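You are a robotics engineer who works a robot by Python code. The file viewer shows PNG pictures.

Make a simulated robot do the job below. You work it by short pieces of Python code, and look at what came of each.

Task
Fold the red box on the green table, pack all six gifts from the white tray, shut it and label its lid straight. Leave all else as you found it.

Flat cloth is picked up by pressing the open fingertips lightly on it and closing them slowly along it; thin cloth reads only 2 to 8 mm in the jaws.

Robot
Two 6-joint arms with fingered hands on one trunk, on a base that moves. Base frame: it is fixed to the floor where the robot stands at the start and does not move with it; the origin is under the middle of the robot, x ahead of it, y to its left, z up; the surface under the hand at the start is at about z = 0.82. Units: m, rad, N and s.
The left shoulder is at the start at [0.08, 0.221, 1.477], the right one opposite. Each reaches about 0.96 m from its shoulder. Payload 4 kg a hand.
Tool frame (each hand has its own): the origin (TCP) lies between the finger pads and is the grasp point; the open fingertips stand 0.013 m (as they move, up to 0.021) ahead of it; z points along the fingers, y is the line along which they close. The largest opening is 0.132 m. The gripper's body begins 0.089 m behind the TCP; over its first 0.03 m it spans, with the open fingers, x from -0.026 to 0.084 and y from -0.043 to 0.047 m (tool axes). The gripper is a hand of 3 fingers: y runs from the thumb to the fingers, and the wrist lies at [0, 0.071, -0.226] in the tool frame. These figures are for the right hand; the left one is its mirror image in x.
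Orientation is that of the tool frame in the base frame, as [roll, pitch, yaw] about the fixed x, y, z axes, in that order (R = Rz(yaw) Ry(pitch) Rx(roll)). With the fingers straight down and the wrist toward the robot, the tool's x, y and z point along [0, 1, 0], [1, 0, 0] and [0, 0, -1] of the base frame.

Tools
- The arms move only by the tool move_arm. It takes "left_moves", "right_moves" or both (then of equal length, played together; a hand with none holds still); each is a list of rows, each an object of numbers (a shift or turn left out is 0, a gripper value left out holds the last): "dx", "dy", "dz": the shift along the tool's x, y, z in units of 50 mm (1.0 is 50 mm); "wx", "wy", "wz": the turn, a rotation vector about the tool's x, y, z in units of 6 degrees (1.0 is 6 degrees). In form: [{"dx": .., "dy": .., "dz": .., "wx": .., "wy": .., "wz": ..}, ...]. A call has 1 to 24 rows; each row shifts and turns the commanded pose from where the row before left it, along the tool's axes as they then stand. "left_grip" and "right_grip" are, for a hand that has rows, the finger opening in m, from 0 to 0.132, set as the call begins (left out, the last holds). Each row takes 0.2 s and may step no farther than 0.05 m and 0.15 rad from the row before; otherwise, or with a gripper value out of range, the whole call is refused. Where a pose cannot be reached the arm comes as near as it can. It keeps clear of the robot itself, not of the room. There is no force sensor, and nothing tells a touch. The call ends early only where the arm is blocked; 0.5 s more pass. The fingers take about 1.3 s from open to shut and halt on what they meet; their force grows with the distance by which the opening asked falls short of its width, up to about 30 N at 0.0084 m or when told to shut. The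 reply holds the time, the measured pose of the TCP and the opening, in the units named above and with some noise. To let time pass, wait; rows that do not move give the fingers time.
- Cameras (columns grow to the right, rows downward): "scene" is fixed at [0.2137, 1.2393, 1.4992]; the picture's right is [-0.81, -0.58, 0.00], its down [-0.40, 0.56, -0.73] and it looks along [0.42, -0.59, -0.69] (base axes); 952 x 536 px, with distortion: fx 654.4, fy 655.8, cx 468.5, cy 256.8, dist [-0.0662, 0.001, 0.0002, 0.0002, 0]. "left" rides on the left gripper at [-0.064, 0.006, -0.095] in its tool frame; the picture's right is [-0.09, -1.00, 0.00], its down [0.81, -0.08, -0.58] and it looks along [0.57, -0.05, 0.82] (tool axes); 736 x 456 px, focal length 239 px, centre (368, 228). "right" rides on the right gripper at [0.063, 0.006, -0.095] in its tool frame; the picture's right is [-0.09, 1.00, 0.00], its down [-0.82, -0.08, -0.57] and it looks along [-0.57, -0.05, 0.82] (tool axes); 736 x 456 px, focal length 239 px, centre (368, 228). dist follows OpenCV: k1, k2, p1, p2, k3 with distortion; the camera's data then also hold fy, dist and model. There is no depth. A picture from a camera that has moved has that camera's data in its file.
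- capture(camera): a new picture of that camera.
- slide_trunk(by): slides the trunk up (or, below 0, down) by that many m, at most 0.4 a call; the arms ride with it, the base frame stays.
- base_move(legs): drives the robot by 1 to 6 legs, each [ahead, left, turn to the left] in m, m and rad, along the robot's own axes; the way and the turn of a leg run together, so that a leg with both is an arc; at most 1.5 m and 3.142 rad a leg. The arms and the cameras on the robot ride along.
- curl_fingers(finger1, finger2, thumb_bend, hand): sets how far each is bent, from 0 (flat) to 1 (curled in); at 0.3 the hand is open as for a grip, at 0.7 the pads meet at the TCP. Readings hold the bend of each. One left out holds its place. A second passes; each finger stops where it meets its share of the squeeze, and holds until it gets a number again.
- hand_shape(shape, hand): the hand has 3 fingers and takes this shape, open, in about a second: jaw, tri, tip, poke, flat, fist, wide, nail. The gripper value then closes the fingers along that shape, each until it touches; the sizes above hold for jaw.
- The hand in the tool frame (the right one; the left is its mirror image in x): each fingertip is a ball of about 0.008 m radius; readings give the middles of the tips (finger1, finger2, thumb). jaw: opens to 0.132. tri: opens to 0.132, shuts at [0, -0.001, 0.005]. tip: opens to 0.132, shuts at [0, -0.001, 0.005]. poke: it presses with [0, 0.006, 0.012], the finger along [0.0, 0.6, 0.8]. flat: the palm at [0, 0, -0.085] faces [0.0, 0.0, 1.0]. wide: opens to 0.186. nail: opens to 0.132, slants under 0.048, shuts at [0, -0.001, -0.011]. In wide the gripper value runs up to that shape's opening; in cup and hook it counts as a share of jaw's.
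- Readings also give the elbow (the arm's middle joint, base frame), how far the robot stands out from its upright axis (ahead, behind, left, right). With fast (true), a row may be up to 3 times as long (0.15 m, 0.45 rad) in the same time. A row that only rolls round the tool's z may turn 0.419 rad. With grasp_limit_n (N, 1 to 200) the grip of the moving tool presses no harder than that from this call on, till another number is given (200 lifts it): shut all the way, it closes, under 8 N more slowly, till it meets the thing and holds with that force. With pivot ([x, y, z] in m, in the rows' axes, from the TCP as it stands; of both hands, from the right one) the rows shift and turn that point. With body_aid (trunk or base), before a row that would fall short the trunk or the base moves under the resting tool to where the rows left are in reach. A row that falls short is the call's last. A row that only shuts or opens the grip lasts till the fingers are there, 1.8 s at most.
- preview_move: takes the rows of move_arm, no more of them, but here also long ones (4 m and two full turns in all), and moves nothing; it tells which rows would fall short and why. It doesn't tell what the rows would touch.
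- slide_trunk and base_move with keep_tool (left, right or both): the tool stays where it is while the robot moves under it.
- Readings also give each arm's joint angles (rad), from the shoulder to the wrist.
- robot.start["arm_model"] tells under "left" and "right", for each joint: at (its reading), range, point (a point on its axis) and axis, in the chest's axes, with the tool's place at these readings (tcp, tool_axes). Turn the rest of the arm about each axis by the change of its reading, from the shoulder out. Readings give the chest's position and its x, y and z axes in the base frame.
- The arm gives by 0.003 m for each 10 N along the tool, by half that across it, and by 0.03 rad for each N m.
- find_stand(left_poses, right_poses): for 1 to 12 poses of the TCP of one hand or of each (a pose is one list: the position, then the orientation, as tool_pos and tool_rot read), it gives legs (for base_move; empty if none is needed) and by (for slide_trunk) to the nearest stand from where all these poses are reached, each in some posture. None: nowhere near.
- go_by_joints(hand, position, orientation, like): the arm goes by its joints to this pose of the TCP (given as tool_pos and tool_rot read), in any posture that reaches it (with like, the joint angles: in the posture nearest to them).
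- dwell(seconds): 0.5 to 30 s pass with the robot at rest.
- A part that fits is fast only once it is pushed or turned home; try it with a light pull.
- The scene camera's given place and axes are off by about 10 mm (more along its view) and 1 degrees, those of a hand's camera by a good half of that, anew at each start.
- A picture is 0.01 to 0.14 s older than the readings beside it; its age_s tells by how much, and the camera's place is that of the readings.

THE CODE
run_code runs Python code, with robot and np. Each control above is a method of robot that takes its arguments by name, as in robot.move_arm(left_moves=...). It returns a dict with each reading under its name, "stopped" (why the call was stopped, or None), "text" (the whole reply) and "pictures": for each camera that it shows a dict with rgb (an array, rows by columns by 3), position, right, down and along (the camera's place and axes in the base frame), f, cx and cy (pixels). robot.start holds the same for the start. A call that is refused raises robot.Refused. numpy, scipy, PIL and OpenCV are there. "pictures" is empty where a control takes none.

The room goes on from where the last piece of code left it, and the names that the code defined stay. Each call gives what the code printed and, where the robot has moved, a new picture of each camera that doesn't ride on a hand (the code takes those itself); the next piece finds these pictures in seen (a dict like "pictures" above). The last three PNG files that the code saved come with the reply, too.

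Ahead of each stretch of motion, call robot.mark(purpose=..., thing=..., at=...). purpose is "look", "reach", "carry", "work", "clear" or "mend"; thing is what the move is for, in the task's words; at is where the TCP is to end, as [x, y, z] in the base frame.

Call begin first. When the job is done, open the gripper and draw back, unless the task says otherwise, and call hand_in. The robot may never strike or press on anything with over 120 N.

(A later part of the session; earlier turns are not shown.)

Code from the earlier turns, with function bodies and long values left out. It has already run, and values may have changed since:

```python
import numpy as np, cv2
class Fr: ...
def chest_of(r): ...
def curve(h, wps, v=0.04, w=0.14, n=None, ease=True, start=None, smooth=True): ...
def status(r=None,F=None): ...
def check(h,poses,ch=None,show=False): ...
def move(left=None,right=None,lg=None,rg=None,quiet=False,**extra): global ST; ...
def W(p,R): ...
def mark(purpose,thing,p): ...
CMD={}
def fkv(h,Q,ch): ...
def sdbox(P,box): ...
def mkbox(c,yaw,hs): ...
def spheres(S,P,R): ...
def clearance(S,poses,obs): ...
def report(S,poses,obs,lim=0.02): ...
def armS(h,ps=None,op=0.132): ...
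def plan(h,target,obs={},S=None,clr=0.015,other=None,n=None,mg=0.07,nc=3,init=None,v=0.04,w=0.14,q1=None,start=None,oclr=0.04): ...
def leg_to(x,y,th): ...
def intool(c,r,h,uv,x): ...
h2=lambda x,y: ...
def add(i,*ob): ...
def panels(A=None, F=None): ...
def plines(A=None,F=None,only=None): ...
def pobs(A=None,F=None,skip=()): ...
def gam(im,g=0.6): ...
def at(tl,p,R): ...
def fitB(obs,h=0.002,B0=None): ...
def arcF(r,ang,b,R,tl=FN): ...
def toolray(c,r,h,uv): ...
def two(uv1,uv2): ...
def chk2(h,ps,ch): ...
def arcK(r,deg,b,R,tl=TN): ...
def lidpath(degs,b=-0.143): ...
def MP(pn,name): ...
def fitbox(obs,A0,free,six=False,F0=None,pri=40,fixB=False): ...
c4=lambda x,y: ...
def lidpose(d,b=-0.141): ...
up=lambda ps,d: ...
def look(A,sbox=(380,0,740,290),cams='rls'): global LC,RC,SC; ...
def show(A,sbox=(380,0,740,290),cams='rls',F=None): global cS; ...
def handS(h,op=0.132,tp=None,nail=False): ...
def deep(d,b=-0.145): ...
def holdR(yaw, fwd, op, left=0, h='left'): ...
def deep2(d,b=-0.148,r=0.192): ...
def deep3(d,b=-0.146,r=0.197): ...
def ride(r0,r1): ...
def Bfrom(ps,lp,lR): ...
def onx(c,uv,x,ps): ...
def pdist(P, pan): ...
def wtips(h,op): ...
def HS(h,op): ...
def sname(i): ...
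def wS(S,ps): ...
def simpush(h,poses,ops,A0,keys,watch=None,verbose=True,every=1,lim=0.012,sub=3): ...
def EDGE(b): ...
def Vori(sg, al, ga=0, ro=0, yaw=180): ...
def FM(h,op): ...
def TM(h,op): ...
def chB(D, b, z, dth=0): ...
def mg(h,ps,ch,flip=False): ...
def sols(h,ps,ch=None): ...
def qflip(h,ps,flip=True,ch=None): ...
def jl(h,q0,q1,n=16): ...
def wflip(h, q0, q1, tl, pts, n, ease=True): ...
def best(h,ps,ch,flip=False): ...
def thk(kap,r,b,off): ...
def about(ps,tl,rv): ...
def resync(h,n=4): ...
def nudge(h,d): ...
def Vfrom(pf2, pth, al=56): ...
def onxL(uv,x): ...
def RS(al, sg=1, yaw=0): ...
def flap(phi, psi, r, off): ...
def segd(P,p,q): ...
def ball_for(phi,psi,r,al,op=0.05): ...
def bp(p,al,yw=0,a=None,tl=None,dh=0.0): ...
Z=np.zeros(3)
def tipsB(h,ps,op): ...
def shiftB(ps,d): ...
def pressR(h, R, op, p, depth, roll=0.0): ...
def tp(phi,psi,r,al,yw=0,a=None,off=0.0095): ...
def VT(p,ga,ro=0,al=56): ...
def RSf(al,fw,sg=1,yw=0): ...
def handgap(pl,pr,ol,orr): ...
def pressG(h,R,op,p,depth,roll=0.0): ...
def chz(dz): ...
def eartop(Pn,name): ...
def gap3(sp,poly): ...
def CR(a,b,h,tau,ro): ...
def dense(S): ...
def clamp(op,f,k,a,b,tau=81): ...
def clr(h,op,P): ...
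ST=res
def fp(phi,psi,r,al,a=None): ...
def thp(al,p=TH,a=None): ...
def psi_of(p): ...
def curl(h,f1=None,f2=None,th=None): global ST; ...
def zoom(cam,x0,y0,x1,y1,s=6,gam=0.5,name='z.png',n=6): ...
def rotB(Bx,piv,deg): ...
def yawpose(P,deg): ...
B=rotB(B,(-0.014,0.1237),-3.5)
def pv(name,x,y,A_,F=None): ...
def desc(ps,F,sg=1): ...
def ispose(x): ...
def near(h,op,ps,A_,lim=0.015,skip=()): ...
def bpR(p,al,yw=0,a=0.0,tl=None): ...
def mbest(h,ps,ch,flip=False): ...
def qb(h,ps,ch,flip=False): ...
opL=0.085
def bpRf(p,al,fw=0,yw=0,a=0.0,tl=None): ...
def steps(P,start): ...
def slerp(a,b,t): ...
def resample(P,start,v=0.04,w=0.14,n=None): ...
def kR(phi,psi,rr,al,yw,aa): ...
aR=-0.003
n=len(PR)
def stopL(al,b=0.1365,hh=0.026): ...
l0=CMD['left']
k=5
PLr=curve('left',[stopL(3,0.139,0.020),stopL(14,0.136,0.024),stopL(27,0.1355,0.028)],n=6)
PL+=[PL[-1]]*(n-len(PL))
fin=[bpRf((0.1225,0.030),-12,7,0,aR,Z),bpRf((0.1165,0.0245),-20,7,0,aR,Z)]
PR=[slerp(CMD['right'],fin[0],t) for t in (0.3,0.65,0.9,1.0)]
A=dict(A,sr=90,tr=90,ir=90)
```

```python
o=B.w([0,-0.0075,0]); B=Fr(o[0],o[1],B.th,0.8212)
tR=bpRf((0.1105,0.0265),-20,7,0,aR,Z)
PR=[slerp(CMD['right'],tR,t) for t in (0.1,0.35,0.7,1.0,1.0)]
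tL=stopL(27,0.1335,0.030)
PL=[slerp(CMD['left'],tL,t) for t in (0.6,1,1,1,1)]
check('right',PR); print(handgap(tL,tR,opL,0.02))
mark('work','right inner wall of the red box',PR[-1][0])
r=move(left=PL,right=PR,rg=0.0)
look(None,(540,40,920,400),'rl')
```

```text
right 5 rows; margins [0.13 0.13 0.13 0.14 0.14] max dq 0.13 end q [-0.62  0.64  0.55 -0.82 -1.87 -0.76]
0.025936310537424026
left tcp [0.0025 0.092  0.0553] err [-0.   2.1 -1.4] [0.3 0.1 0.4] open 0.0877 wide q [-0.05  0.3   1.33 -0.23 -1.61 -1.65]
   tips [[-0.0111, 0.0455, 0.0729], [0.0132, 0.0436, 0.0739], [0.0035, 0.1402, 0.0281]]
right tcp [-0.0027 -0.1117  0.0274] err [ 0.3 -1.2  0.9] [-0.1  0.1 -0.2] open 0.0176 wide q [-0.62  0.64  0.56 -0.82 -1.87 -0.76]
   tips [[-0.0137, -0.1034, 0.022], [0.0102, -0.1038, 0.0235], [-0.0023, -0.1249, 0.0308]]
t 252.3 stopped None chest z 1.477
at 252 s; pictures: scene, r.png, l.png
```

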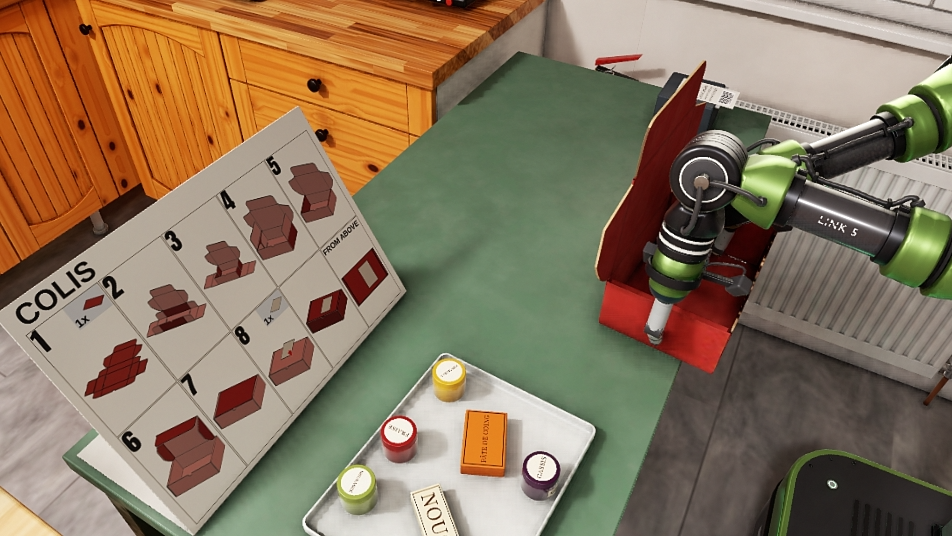

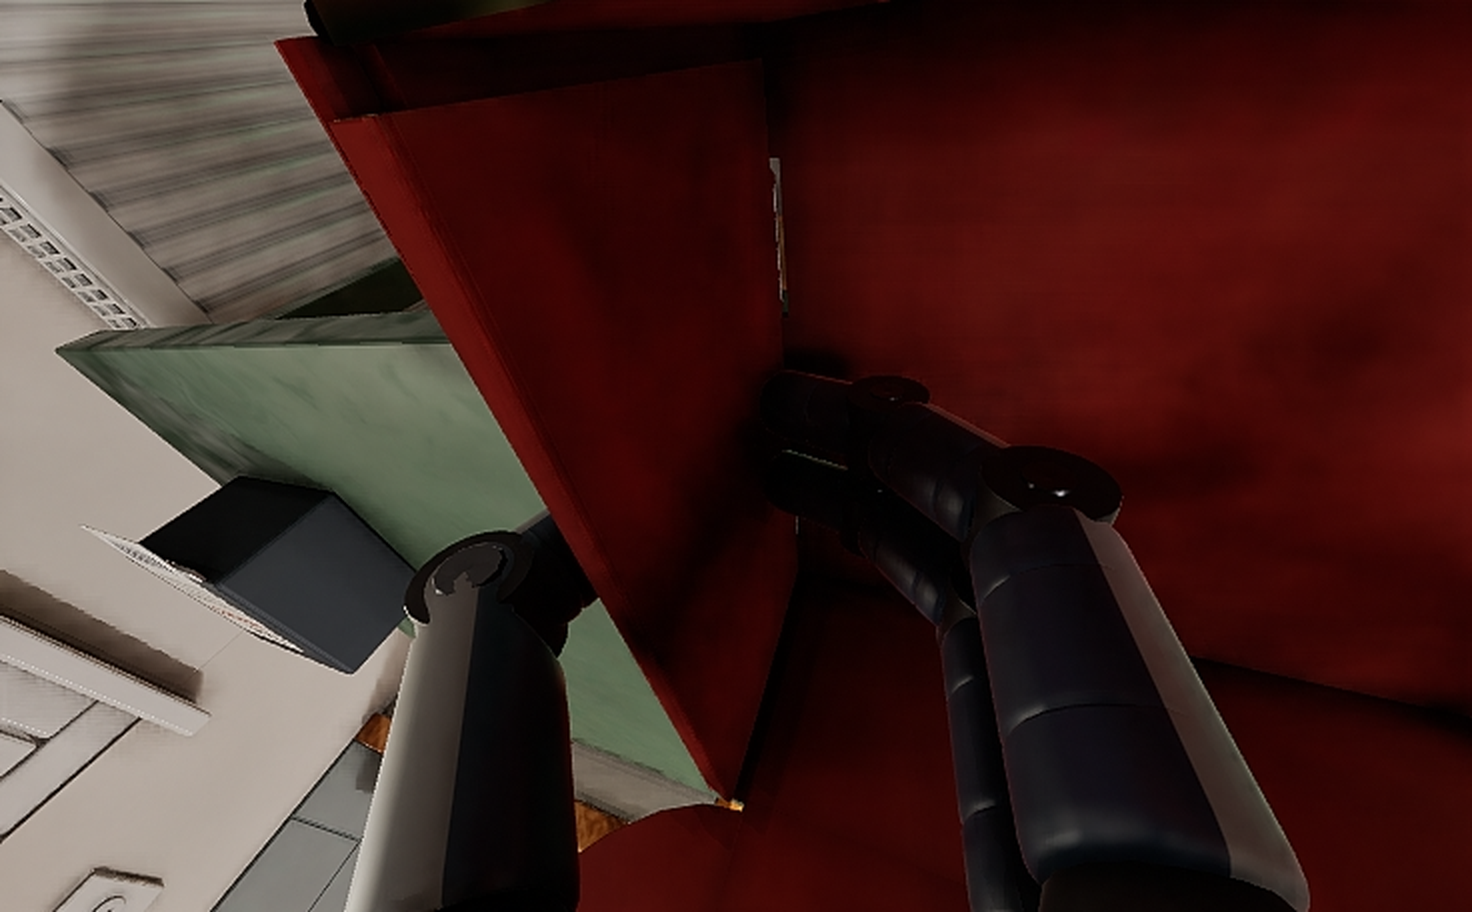

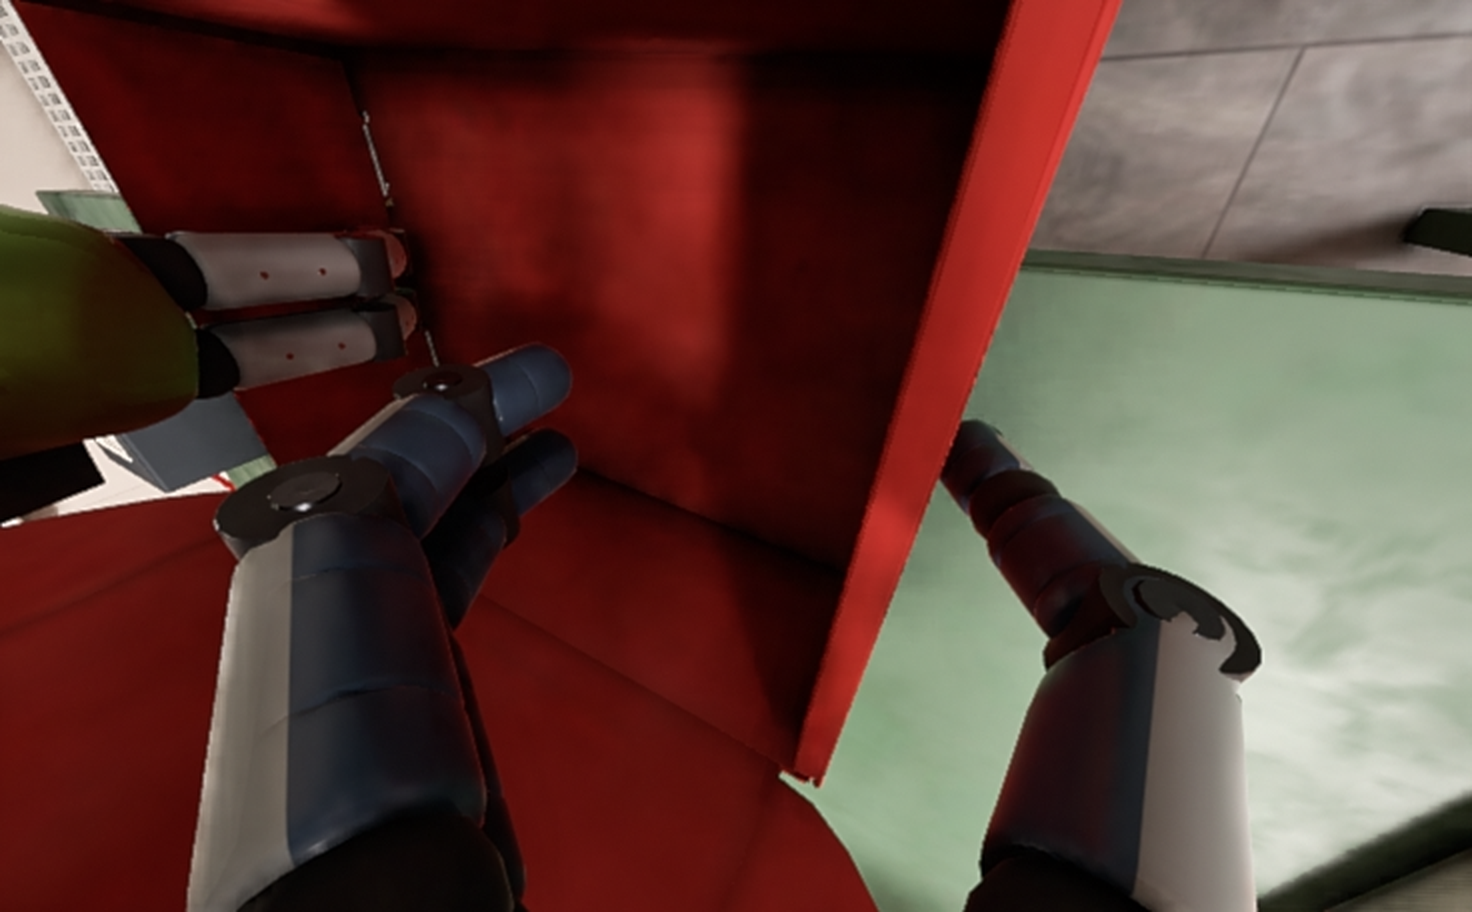

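```python
look(None,(540,40,920,400),'')
zoom(RC,340,50,440,170,8,0.5,'z1.png')
zoom(LC,150,30,250,200,6,0.5,'z2.png')
```

```text
Traceback (most recent call last):
  File "code204", line 2, in <module>
    zoom(RC,340,50,440,170,8,0.5,'z1.png')
    ~~~~^^^^^^^^^^^^^^^^^^^^^^^^^^^^^^^^^^
  File "code168", line 3, in zoom
    ims=[robot.capture(camera=cam)['pictures'][cam]['rgb'].astype(float) for _ in range(n)]
         ~~~~~~~~~~~~~^^^^^^^^^^^^
Refused: Expecting value: line 1 column 200001 (char 200000)
at 252 s; pictures: none, as the robot has not moved
```

```python
zoom('right',340,50,440,170,8,0.5,'z1.png')
zoom('left',150,30,250,200,6,0.5,'z2.png')
```

```text
at 252 s; pictures: z1.png, z2.png
```

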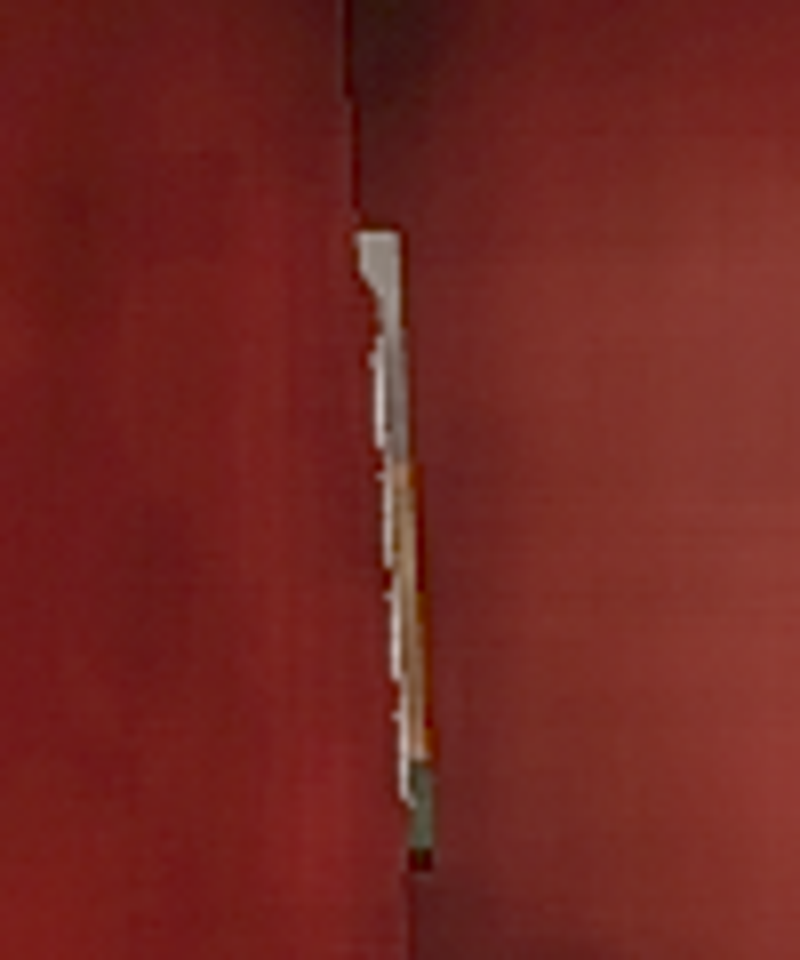

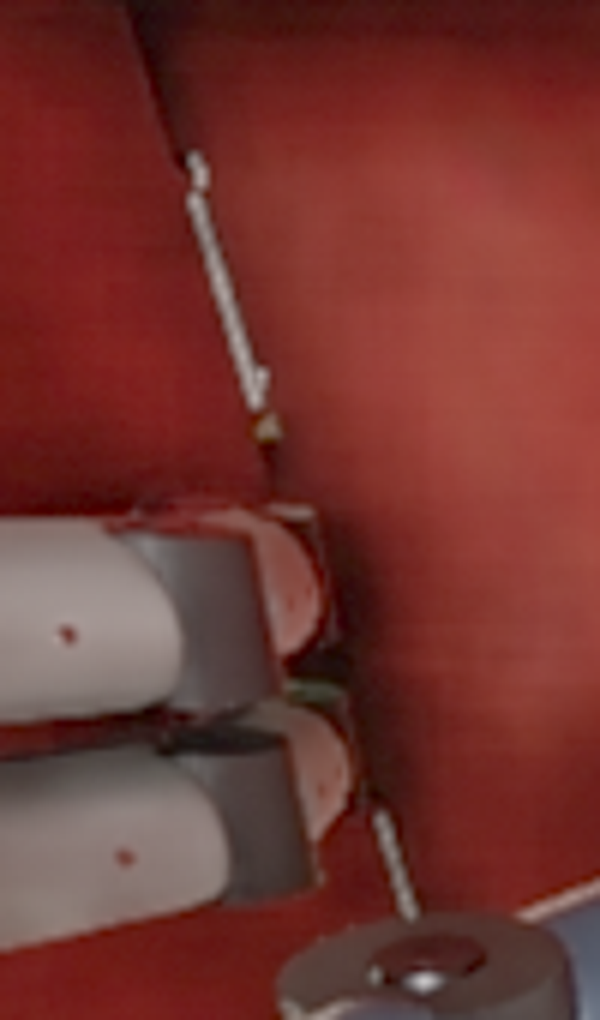

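```python
tR2=bpRf((0.1125,0.0205),-20,7,0,aR,Z)
PR=[slerp(CMD['right'],tR2,t) for t in (0.5,1.0,1.0)]
check('right',PR)
mark('work','right inner wall of the red box',PR[-1][0])
r=move(right=PR)
print([l for l in r['text'].split('\n') if 'click' in l.lower() or 'sound' in l.lower()])
look(None,(540,40,920,400),'r')
zoom('right',340,50,440,170,8,0.5,'z1.png')
zoom('left',150,30,250,200,6,0.5,'z2.png')
```

```text
right 3 rows; margins [0.15 0.17 0.17] max dq 0.03 end q [-0.62  0.66  0.5  -0.81 -1.84 -0.73]
left tcp [0.0008 0.0952 0.0563] err [-1.7  5.3 -0.4] [0.4 0.1 0.4] open 0.0862 wide q [-0.05  0.3   1.32 -0.24 -1.61 -1.65]
   tips [[-0.0128, 0.0487, 0.0739], [0.0116, 0.0468, 0.0749], [0.0018, 0.1411, 0.0283]]
right tcp [-0.0018 -0.1112  0.0271] err [1.2 1.3 6.6] [-0.3  0.  -0.3] open 0.0172 wide q [-0.62  0.64  0.54 -0.82 -1.86 -0.75]
   tips [[-0.0119, -0.1042, 0.0214], [0.0111, -0.1051, 0.0249], [-0.0014, -0.1243, 0.0306]]
t 253.5 stopped None chest z 1.4757
[]
at 254 s; pictures: scene, r.png, z1.png, z2.png
```

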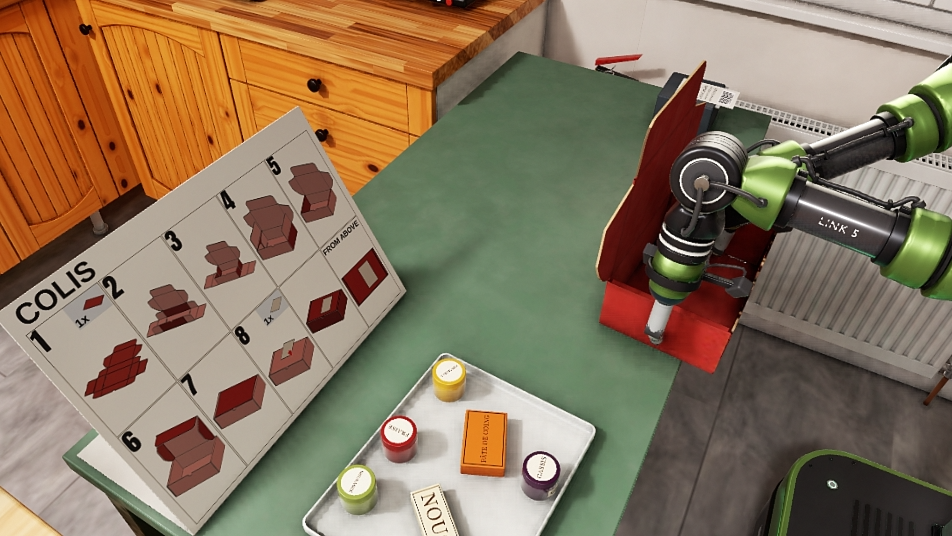

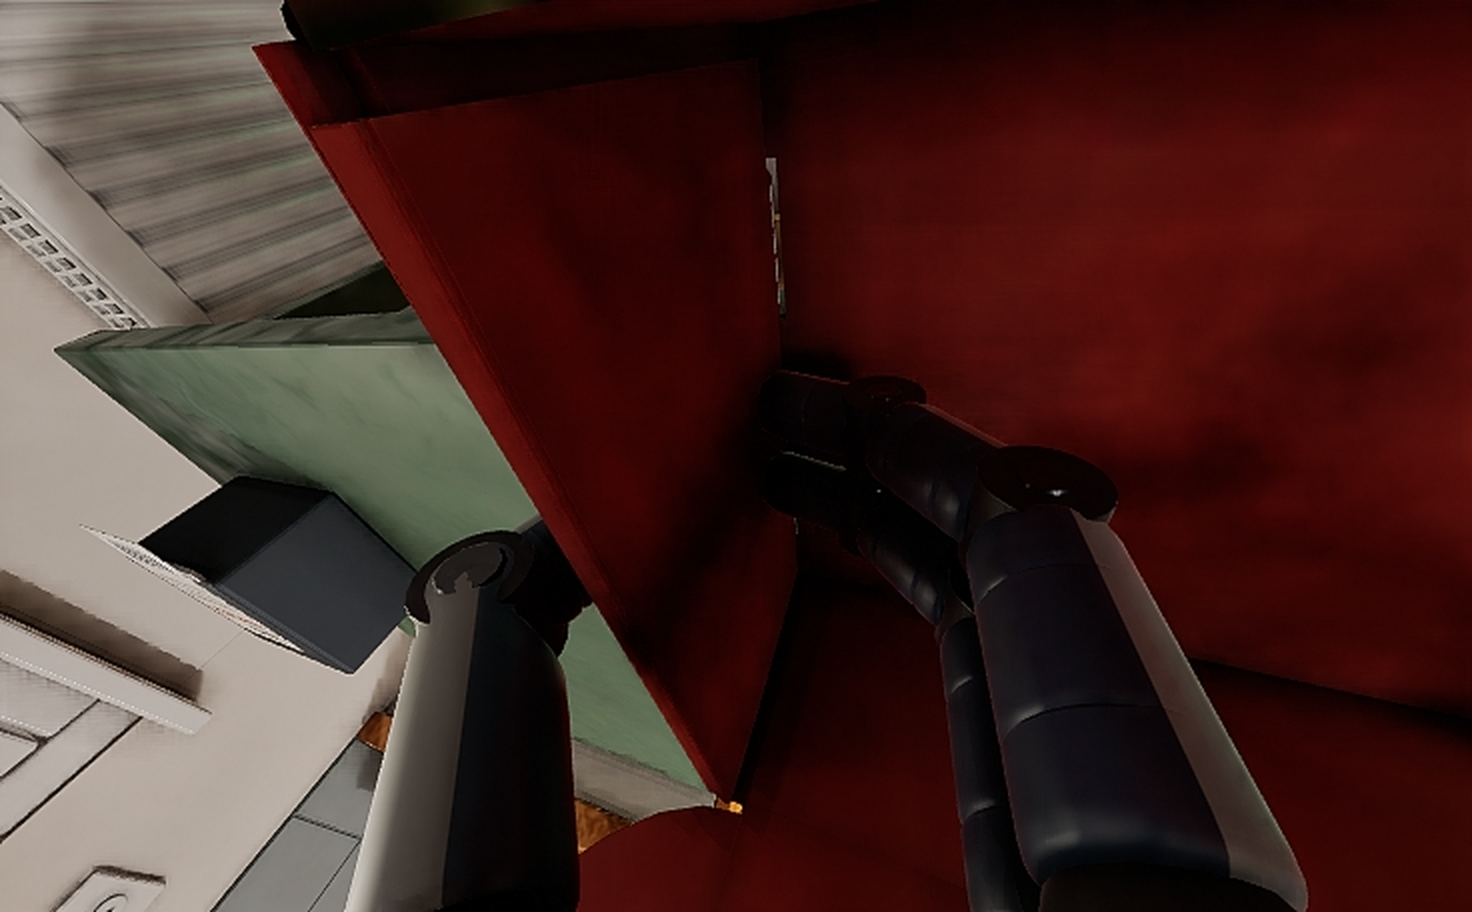

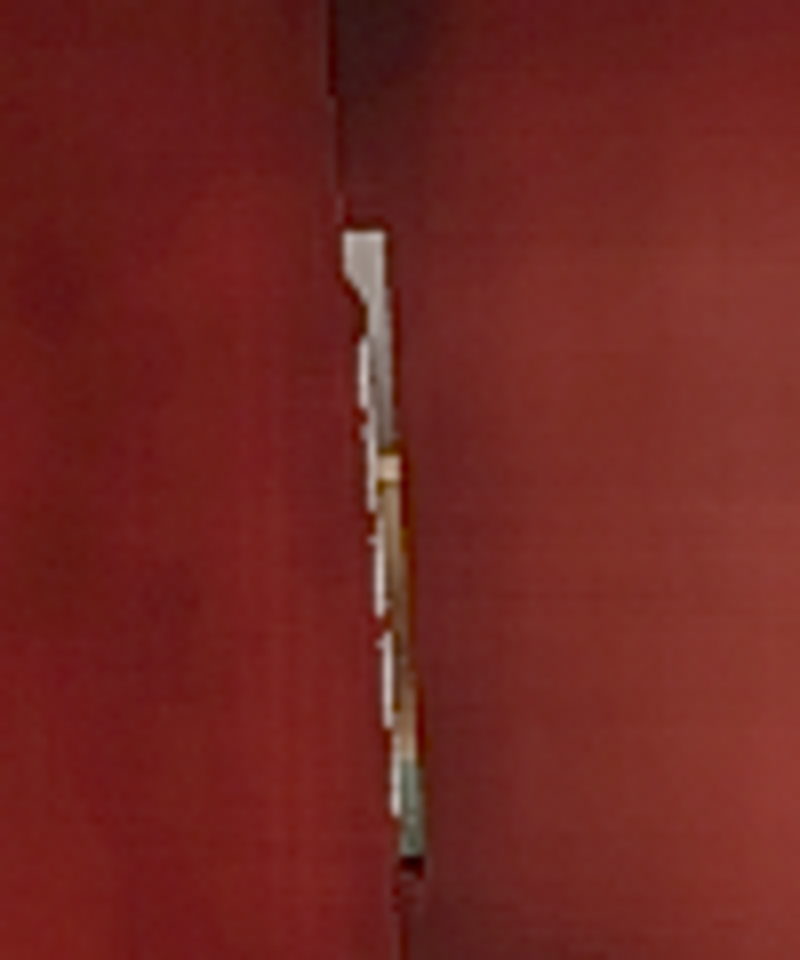

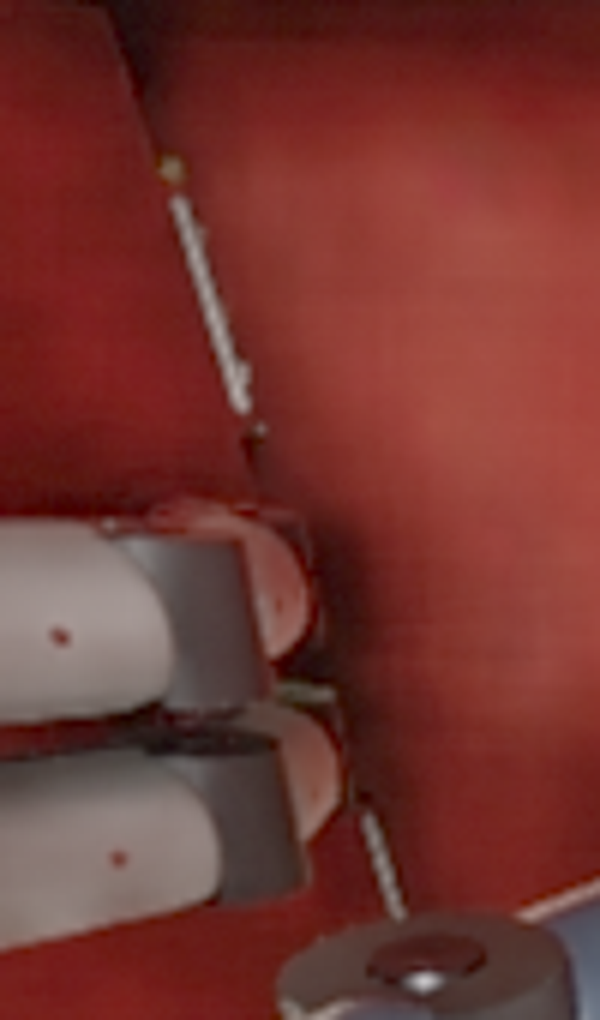

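```python
o=B.w([0,0.0070,0]); B=Fr(o[0],o[1],B.th,0.8212)
pinR=bpRf((0.1215,0.040),5,3,0,0.0,Z)
pinL=at(Z,[0.0,0.1215,0.040],RSf(5,3,1,0))
PR=curve('right',[bpRf((0.1205,0.029),-17,7,0,aR,Z),bpRf((0.1215,0.035),-8,5,0,-0.002,Z),pinR],n=7)
PL=curve('left',[at(Z,[0.002,0.106,0.054],RSf(24,0,1,-2)),at(Z,[0.001,0.117,0.047],RSf(16,1,1,-1)),pinL],n=7)
check('right',PR); check('left',PL)
for pl,pr in zip(PL,PR): print(round(handgap(pl,pr,opL,0.034),3),near('left',opL,pl,A,0.006),near('right',0.034,pr,A,0.006))
mark('clear','right inner wall of the red box',PR[-1][0])
r=move(left=PL,right=PR,rg=0.034)
look(A,(540,40,920,400),'rls')
```

```text
right 7 rows; margins [0.13 0.12 0.13 0.15 0.17 0.19 0.2 ] max dq 0.16 end q [-0.46  0.37  1.17 -0.56 -1.81 -1.08]
left 7 rows; margins [0.4  0.41 0.41 0.42 0.42 0.42 0.42] max dq 0.07 end q [-0.16  0.27  1.32 -0.61 -1.59 -1.5 ]
0.041 ['ekl:th@0 5', 'sl:th@0 3'] ['base:f1@0 4']
0.051 [] []
0.05 [] []
0.048 [] []
0.048 [] []
0.048 [] []
0.049 [] []
left tcp [-0.0014  0.1218  0.0373] err [-1.4  0.3 -2.7] [0.1 0.3 0. ] open 0.0849 wide q [-0.16  0.26  1.32 -0.61 -1.58 -1.49]
   tips [[-0.0136, 0.0717, 0.0357], [0.0108, 0.0702, 0.0374], [-0.001, 0.1724, 0.0283]]
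right tcp [ 0.0011 -0.1208  0.0405] err [1.1 0.7 0.5] [-0.2  0.1 -0. ] open 0.0343 wide q [-0.46  0.37  1.18 -0.56 -1.81 -1.07]
   tips [[-0.0108, -0.0957, 0.0375], [0.013, -0.0954, 0.0385], [0.0006, -0.1455, 0.0345]]
t 255.5 stopped None chest z 1.4766
at 256 s; pictures: scene, r.png, l.png, s.png
```

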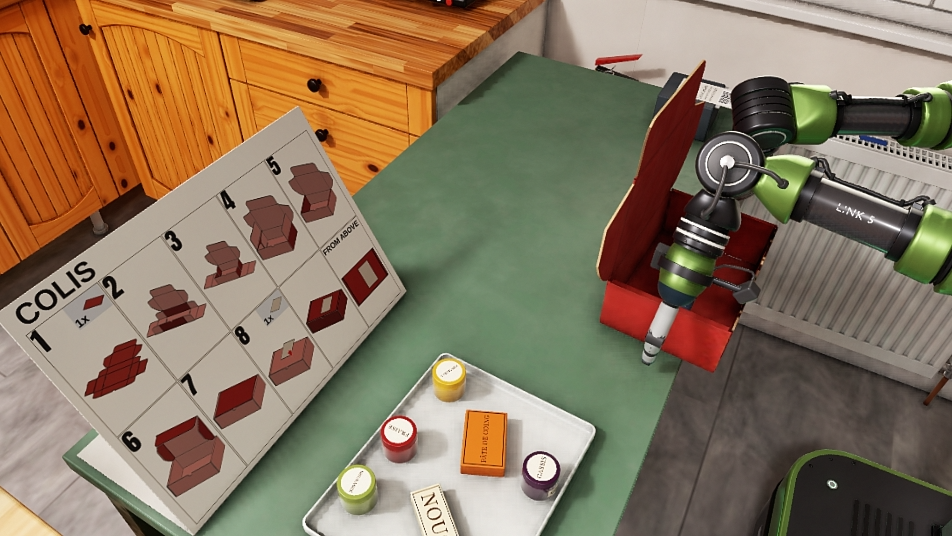

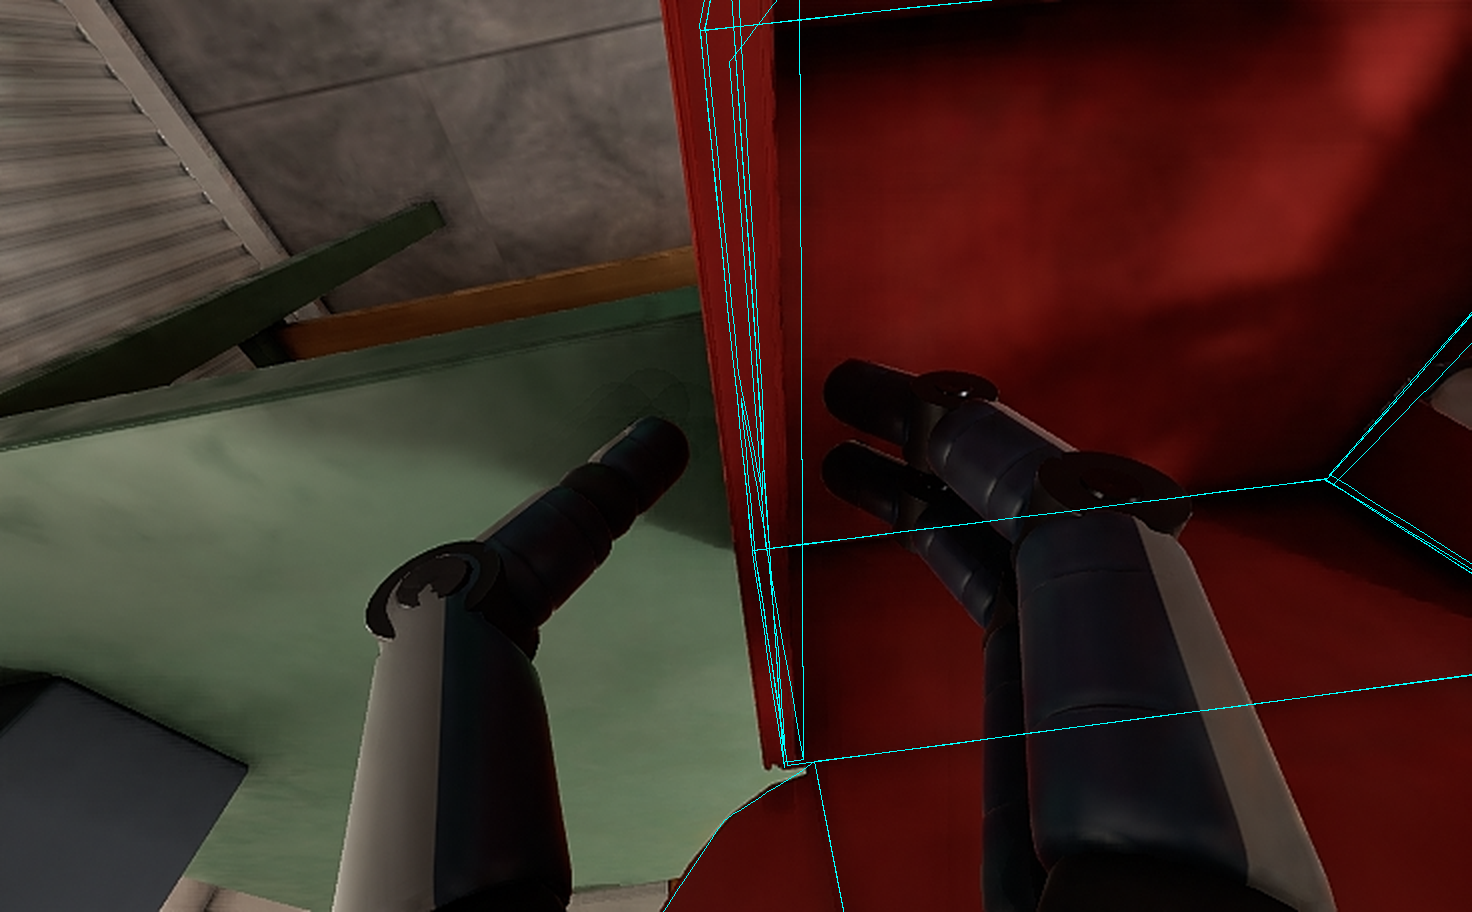

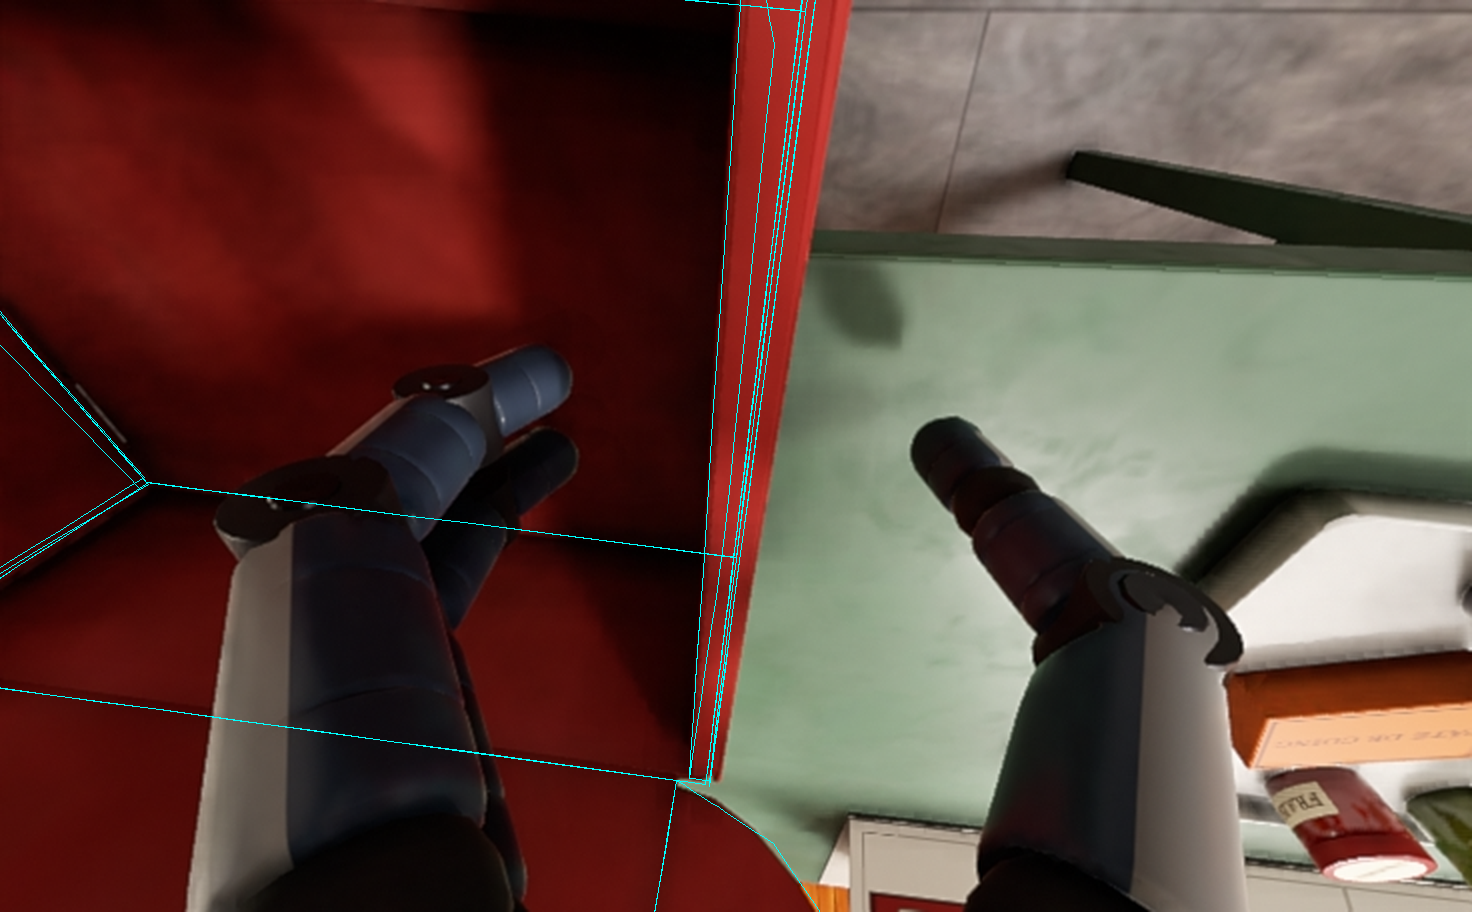

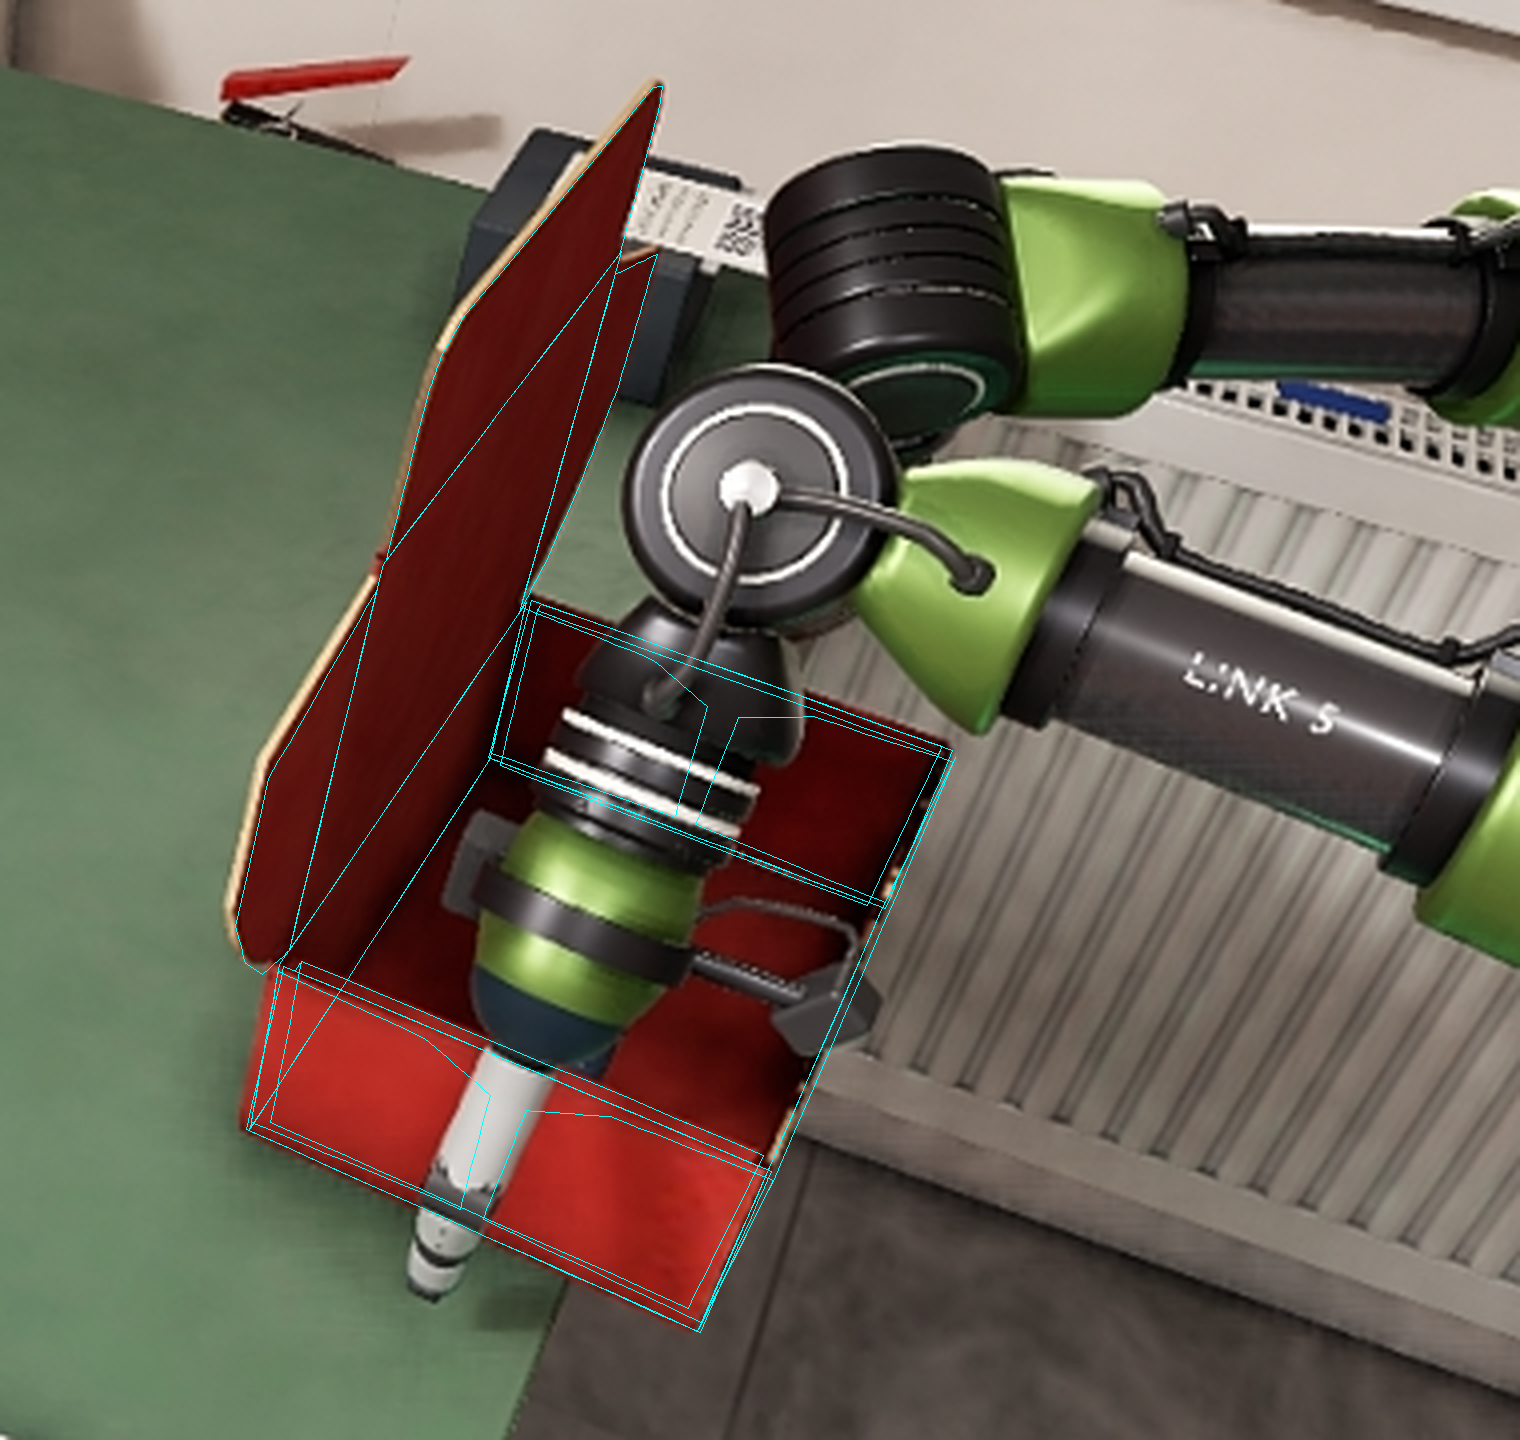

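```python
print(ST['text'][:2500])
def inframe(ps,F0,F1): 
    return (F1.w(F0.l(ps[0])),F1.R@F0.R.T@ps[1])
o=B.w([0.088,0.006,0]); Bn=Fr(o[0],o[1],np.radians(7.3),0.8212)
print(Bn.o, Bn.l([0.3805,-0.128,0.82]))
ch=chest_of(ST)
print(best('right',inframe(pinR,B,Bn),ch),best('left',inframe(pinL,B,Bn),ch))
```

```text
clock: 255.5
left_tool_pos: [0.3225, 0.613, 0.8585]
left_tool_rot: [3.056, -0.047, 0.054]
left_opening: 0.0849
left_shape: wide
left_bend: [0.44, 0.44, 0.44]
left_fingertips: [[-0.0123, 0.0498, 0.0053], [0.0121, 0.0513, 0.0049], [0.0, -0.0512, 0.0047]]
left_joint angles: [-0.159, 0.262, 0.0, 1.323, -0.614, -1.585, -1.487]
left_elbow: [-0.0289, 0.5681, 1.1234]
right_tool_pos: [0.3379, 0.3709, 0.8617]
right_tool_rot: [3.057, 0.051, -3.088]
right_opening: 0.0343
right_shape: wide
right_bend: [0.6, 0.6, 0.59]
right_fingertips: [[0.012, 0.0248, 0.0045], [-0.0118, 0.0251, 0.0047], [0.0008, -0.0251, 0.0039]]
right_joint angles: [-0.457, 0.367, 0.0, 1.18, -0.559, -1.812, -1.072]
right_elbow: [0.0394, 0.2268, 1.1407]
left joints allow a turn about the tool's z of: [1.396, -0.873]
right joints allow a turn about the tool's z of: [0.524, -1.745]
trunk travel left (down, up): [-0.729, 0.111]
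robot x, y, heading: [-0.2086, 0.3429, 0.141]
stands out: [0.603, 0.29, 0.304, 0.316]
chest position: [-0.2093, 0.3411, 1.4766]
chest axes: [[0.9906, 0.1371, -0.0027], [-0.1371, 0.9906, -0.0005], [0.0026, 0.0009, 1.0]]
[0.4179 0.5022 0.8212] [-0.1172 -0.6203 -0.0012]
[-0.38  0.75  0.52 -0.58 -1.5  -1.05] m=0.48 [-0.13  0.55  0.88 -0.61 -1.48 -1.36] m=0.52
at 256 s; pictures: none, as the robot has not moved
```

```python
mark('reach','red box',CMD['left'][0])
r=move(left=[CMD['left']],right=[CMD['right']],lg=0.0,rg=0.0)
def midF(t,dz):
    o=B.o+t*(Bn.o-B.o); return Fr(o[0],o[1],B.th+t*(Bn.th-B.th),0.8212+dz)
prof=[(0.02,0.005),(0.15,0.008),(0.4,0.009),(0.68,0.009),(0.9,0.007),(0.99,0.003),(1,0.0)]
l0,r0=CMD['left'],CMD['right']
PL=[inframe(l0,B,midF(*x)) for x in prof]; PR=[inframe(r0,B,midF(*x)) for x in prof]
check('left',PL); check('right',PR)
if ST['left_opening']<0.014 and ST['right_opening']<0.014:
    mark('carry','red box',PL[-1][0])
    r=move(left=PL,right=PR)
    B3=B; B=Bn; status()
look(A,(480,0,860,380),'rls')
```

```text
left tcp [-0.0002  0.122   0.0367] err [-0.2  0.5 -3.3] [0.1 0.3 0. ] open 0.0067 wide q [-0.16  0.26  1.32 -0.61 -1.58 -1.49]
   tips [[-0.0126, 0.1114, 0.0317], [0.0118, 0.1108, 0.0333], [-0.0008, 0.1321, 0.0334]]
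right tcp [ 0.001  -0.1211  0.0402] err [1.  0.4 0.2] [-0.2  0.1 -0.1] open 0.0064 wide q [-0.46  0.37  1.18 -0.56 -1.81 -1.07]
   tips [[-0.0104, -0.1128, 0.0355], [0.0143, -0.1126, 0.0357], [0.0014, -0.1329, 0.0366]]
t 259.1 stopped None chest z 1.4766
left 7 rows; margins [0.41 0.41 0.42 0.45 0.48 0.5  0.51] max dq 0.11 end q [-0.13  0.54  0.9  -0.61 -1.5  -1.37]
right 7 rows; margins [0.19 0.21 0.26 0.33 0.41 0.46 0.48] max dq 0.16 end q [-0.39  0.73  0.57 -0.58 -1.53 -1.06]
left tcp [0.0785 0.1283 0.0365] err [-0.5  1.1 -3.5] [0.1 0.5 0.1] open 0.0067 wide q [-0.14  0.54  0.9  -0.61 -1.5  -1.36]
   tips [[0.0668, 0.1168, 0.0315], [0.0913, 0.1181, 0.0331], [0.0771, 0.1383, 0.0332]]
right tcp [ 0.0979 -0.1154  0.0388] err [ 0.9 -0.2 -1.2] [-0.1  0.1 -0.2] open 0.0063 wide q [-0.39  0.72  0.59 -0.58 -1.53 -1.07]
   tips [[0.0858, -0.1079, 0.0341], [0.1105, -0.1059, 0.0343], [0.0991, -0.1271, 0.0352]]
t 261.0 stopped None chest z 1.4772
left tcp [-0.0005  0.1227  0.0365] err [-0.5  1.2 -3.5] [0.1 0.5 0.1] open 0.0067 wide q [-0.14  0.54  0.9  -0.61 -1.5  -1.36]
   tips [[-0.0129, 0.112, 0.0315], [0.0115, 0.1115, 0.0331], [-0.0011, 0.1327, 0.0332]]
right tcp [ 0.0009 -0.1218  0.0388] err [ 0.9 -0.3 -1.2] [-0.1  0.1 -0.2] open 0.0063 wide q [-0.39  0.72  0.59 -0.58 -1.53 -1.07]
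   tips [[-0.0106, -0.1135, 0.0341], [0.0142, -0.1132, 0.0343], [0.0012, -0.1335, 0.0352]]
t 261.0 stopped None chest z 1.4772
at 261 s; pictures: scene, r.png, l.png, s.png
```

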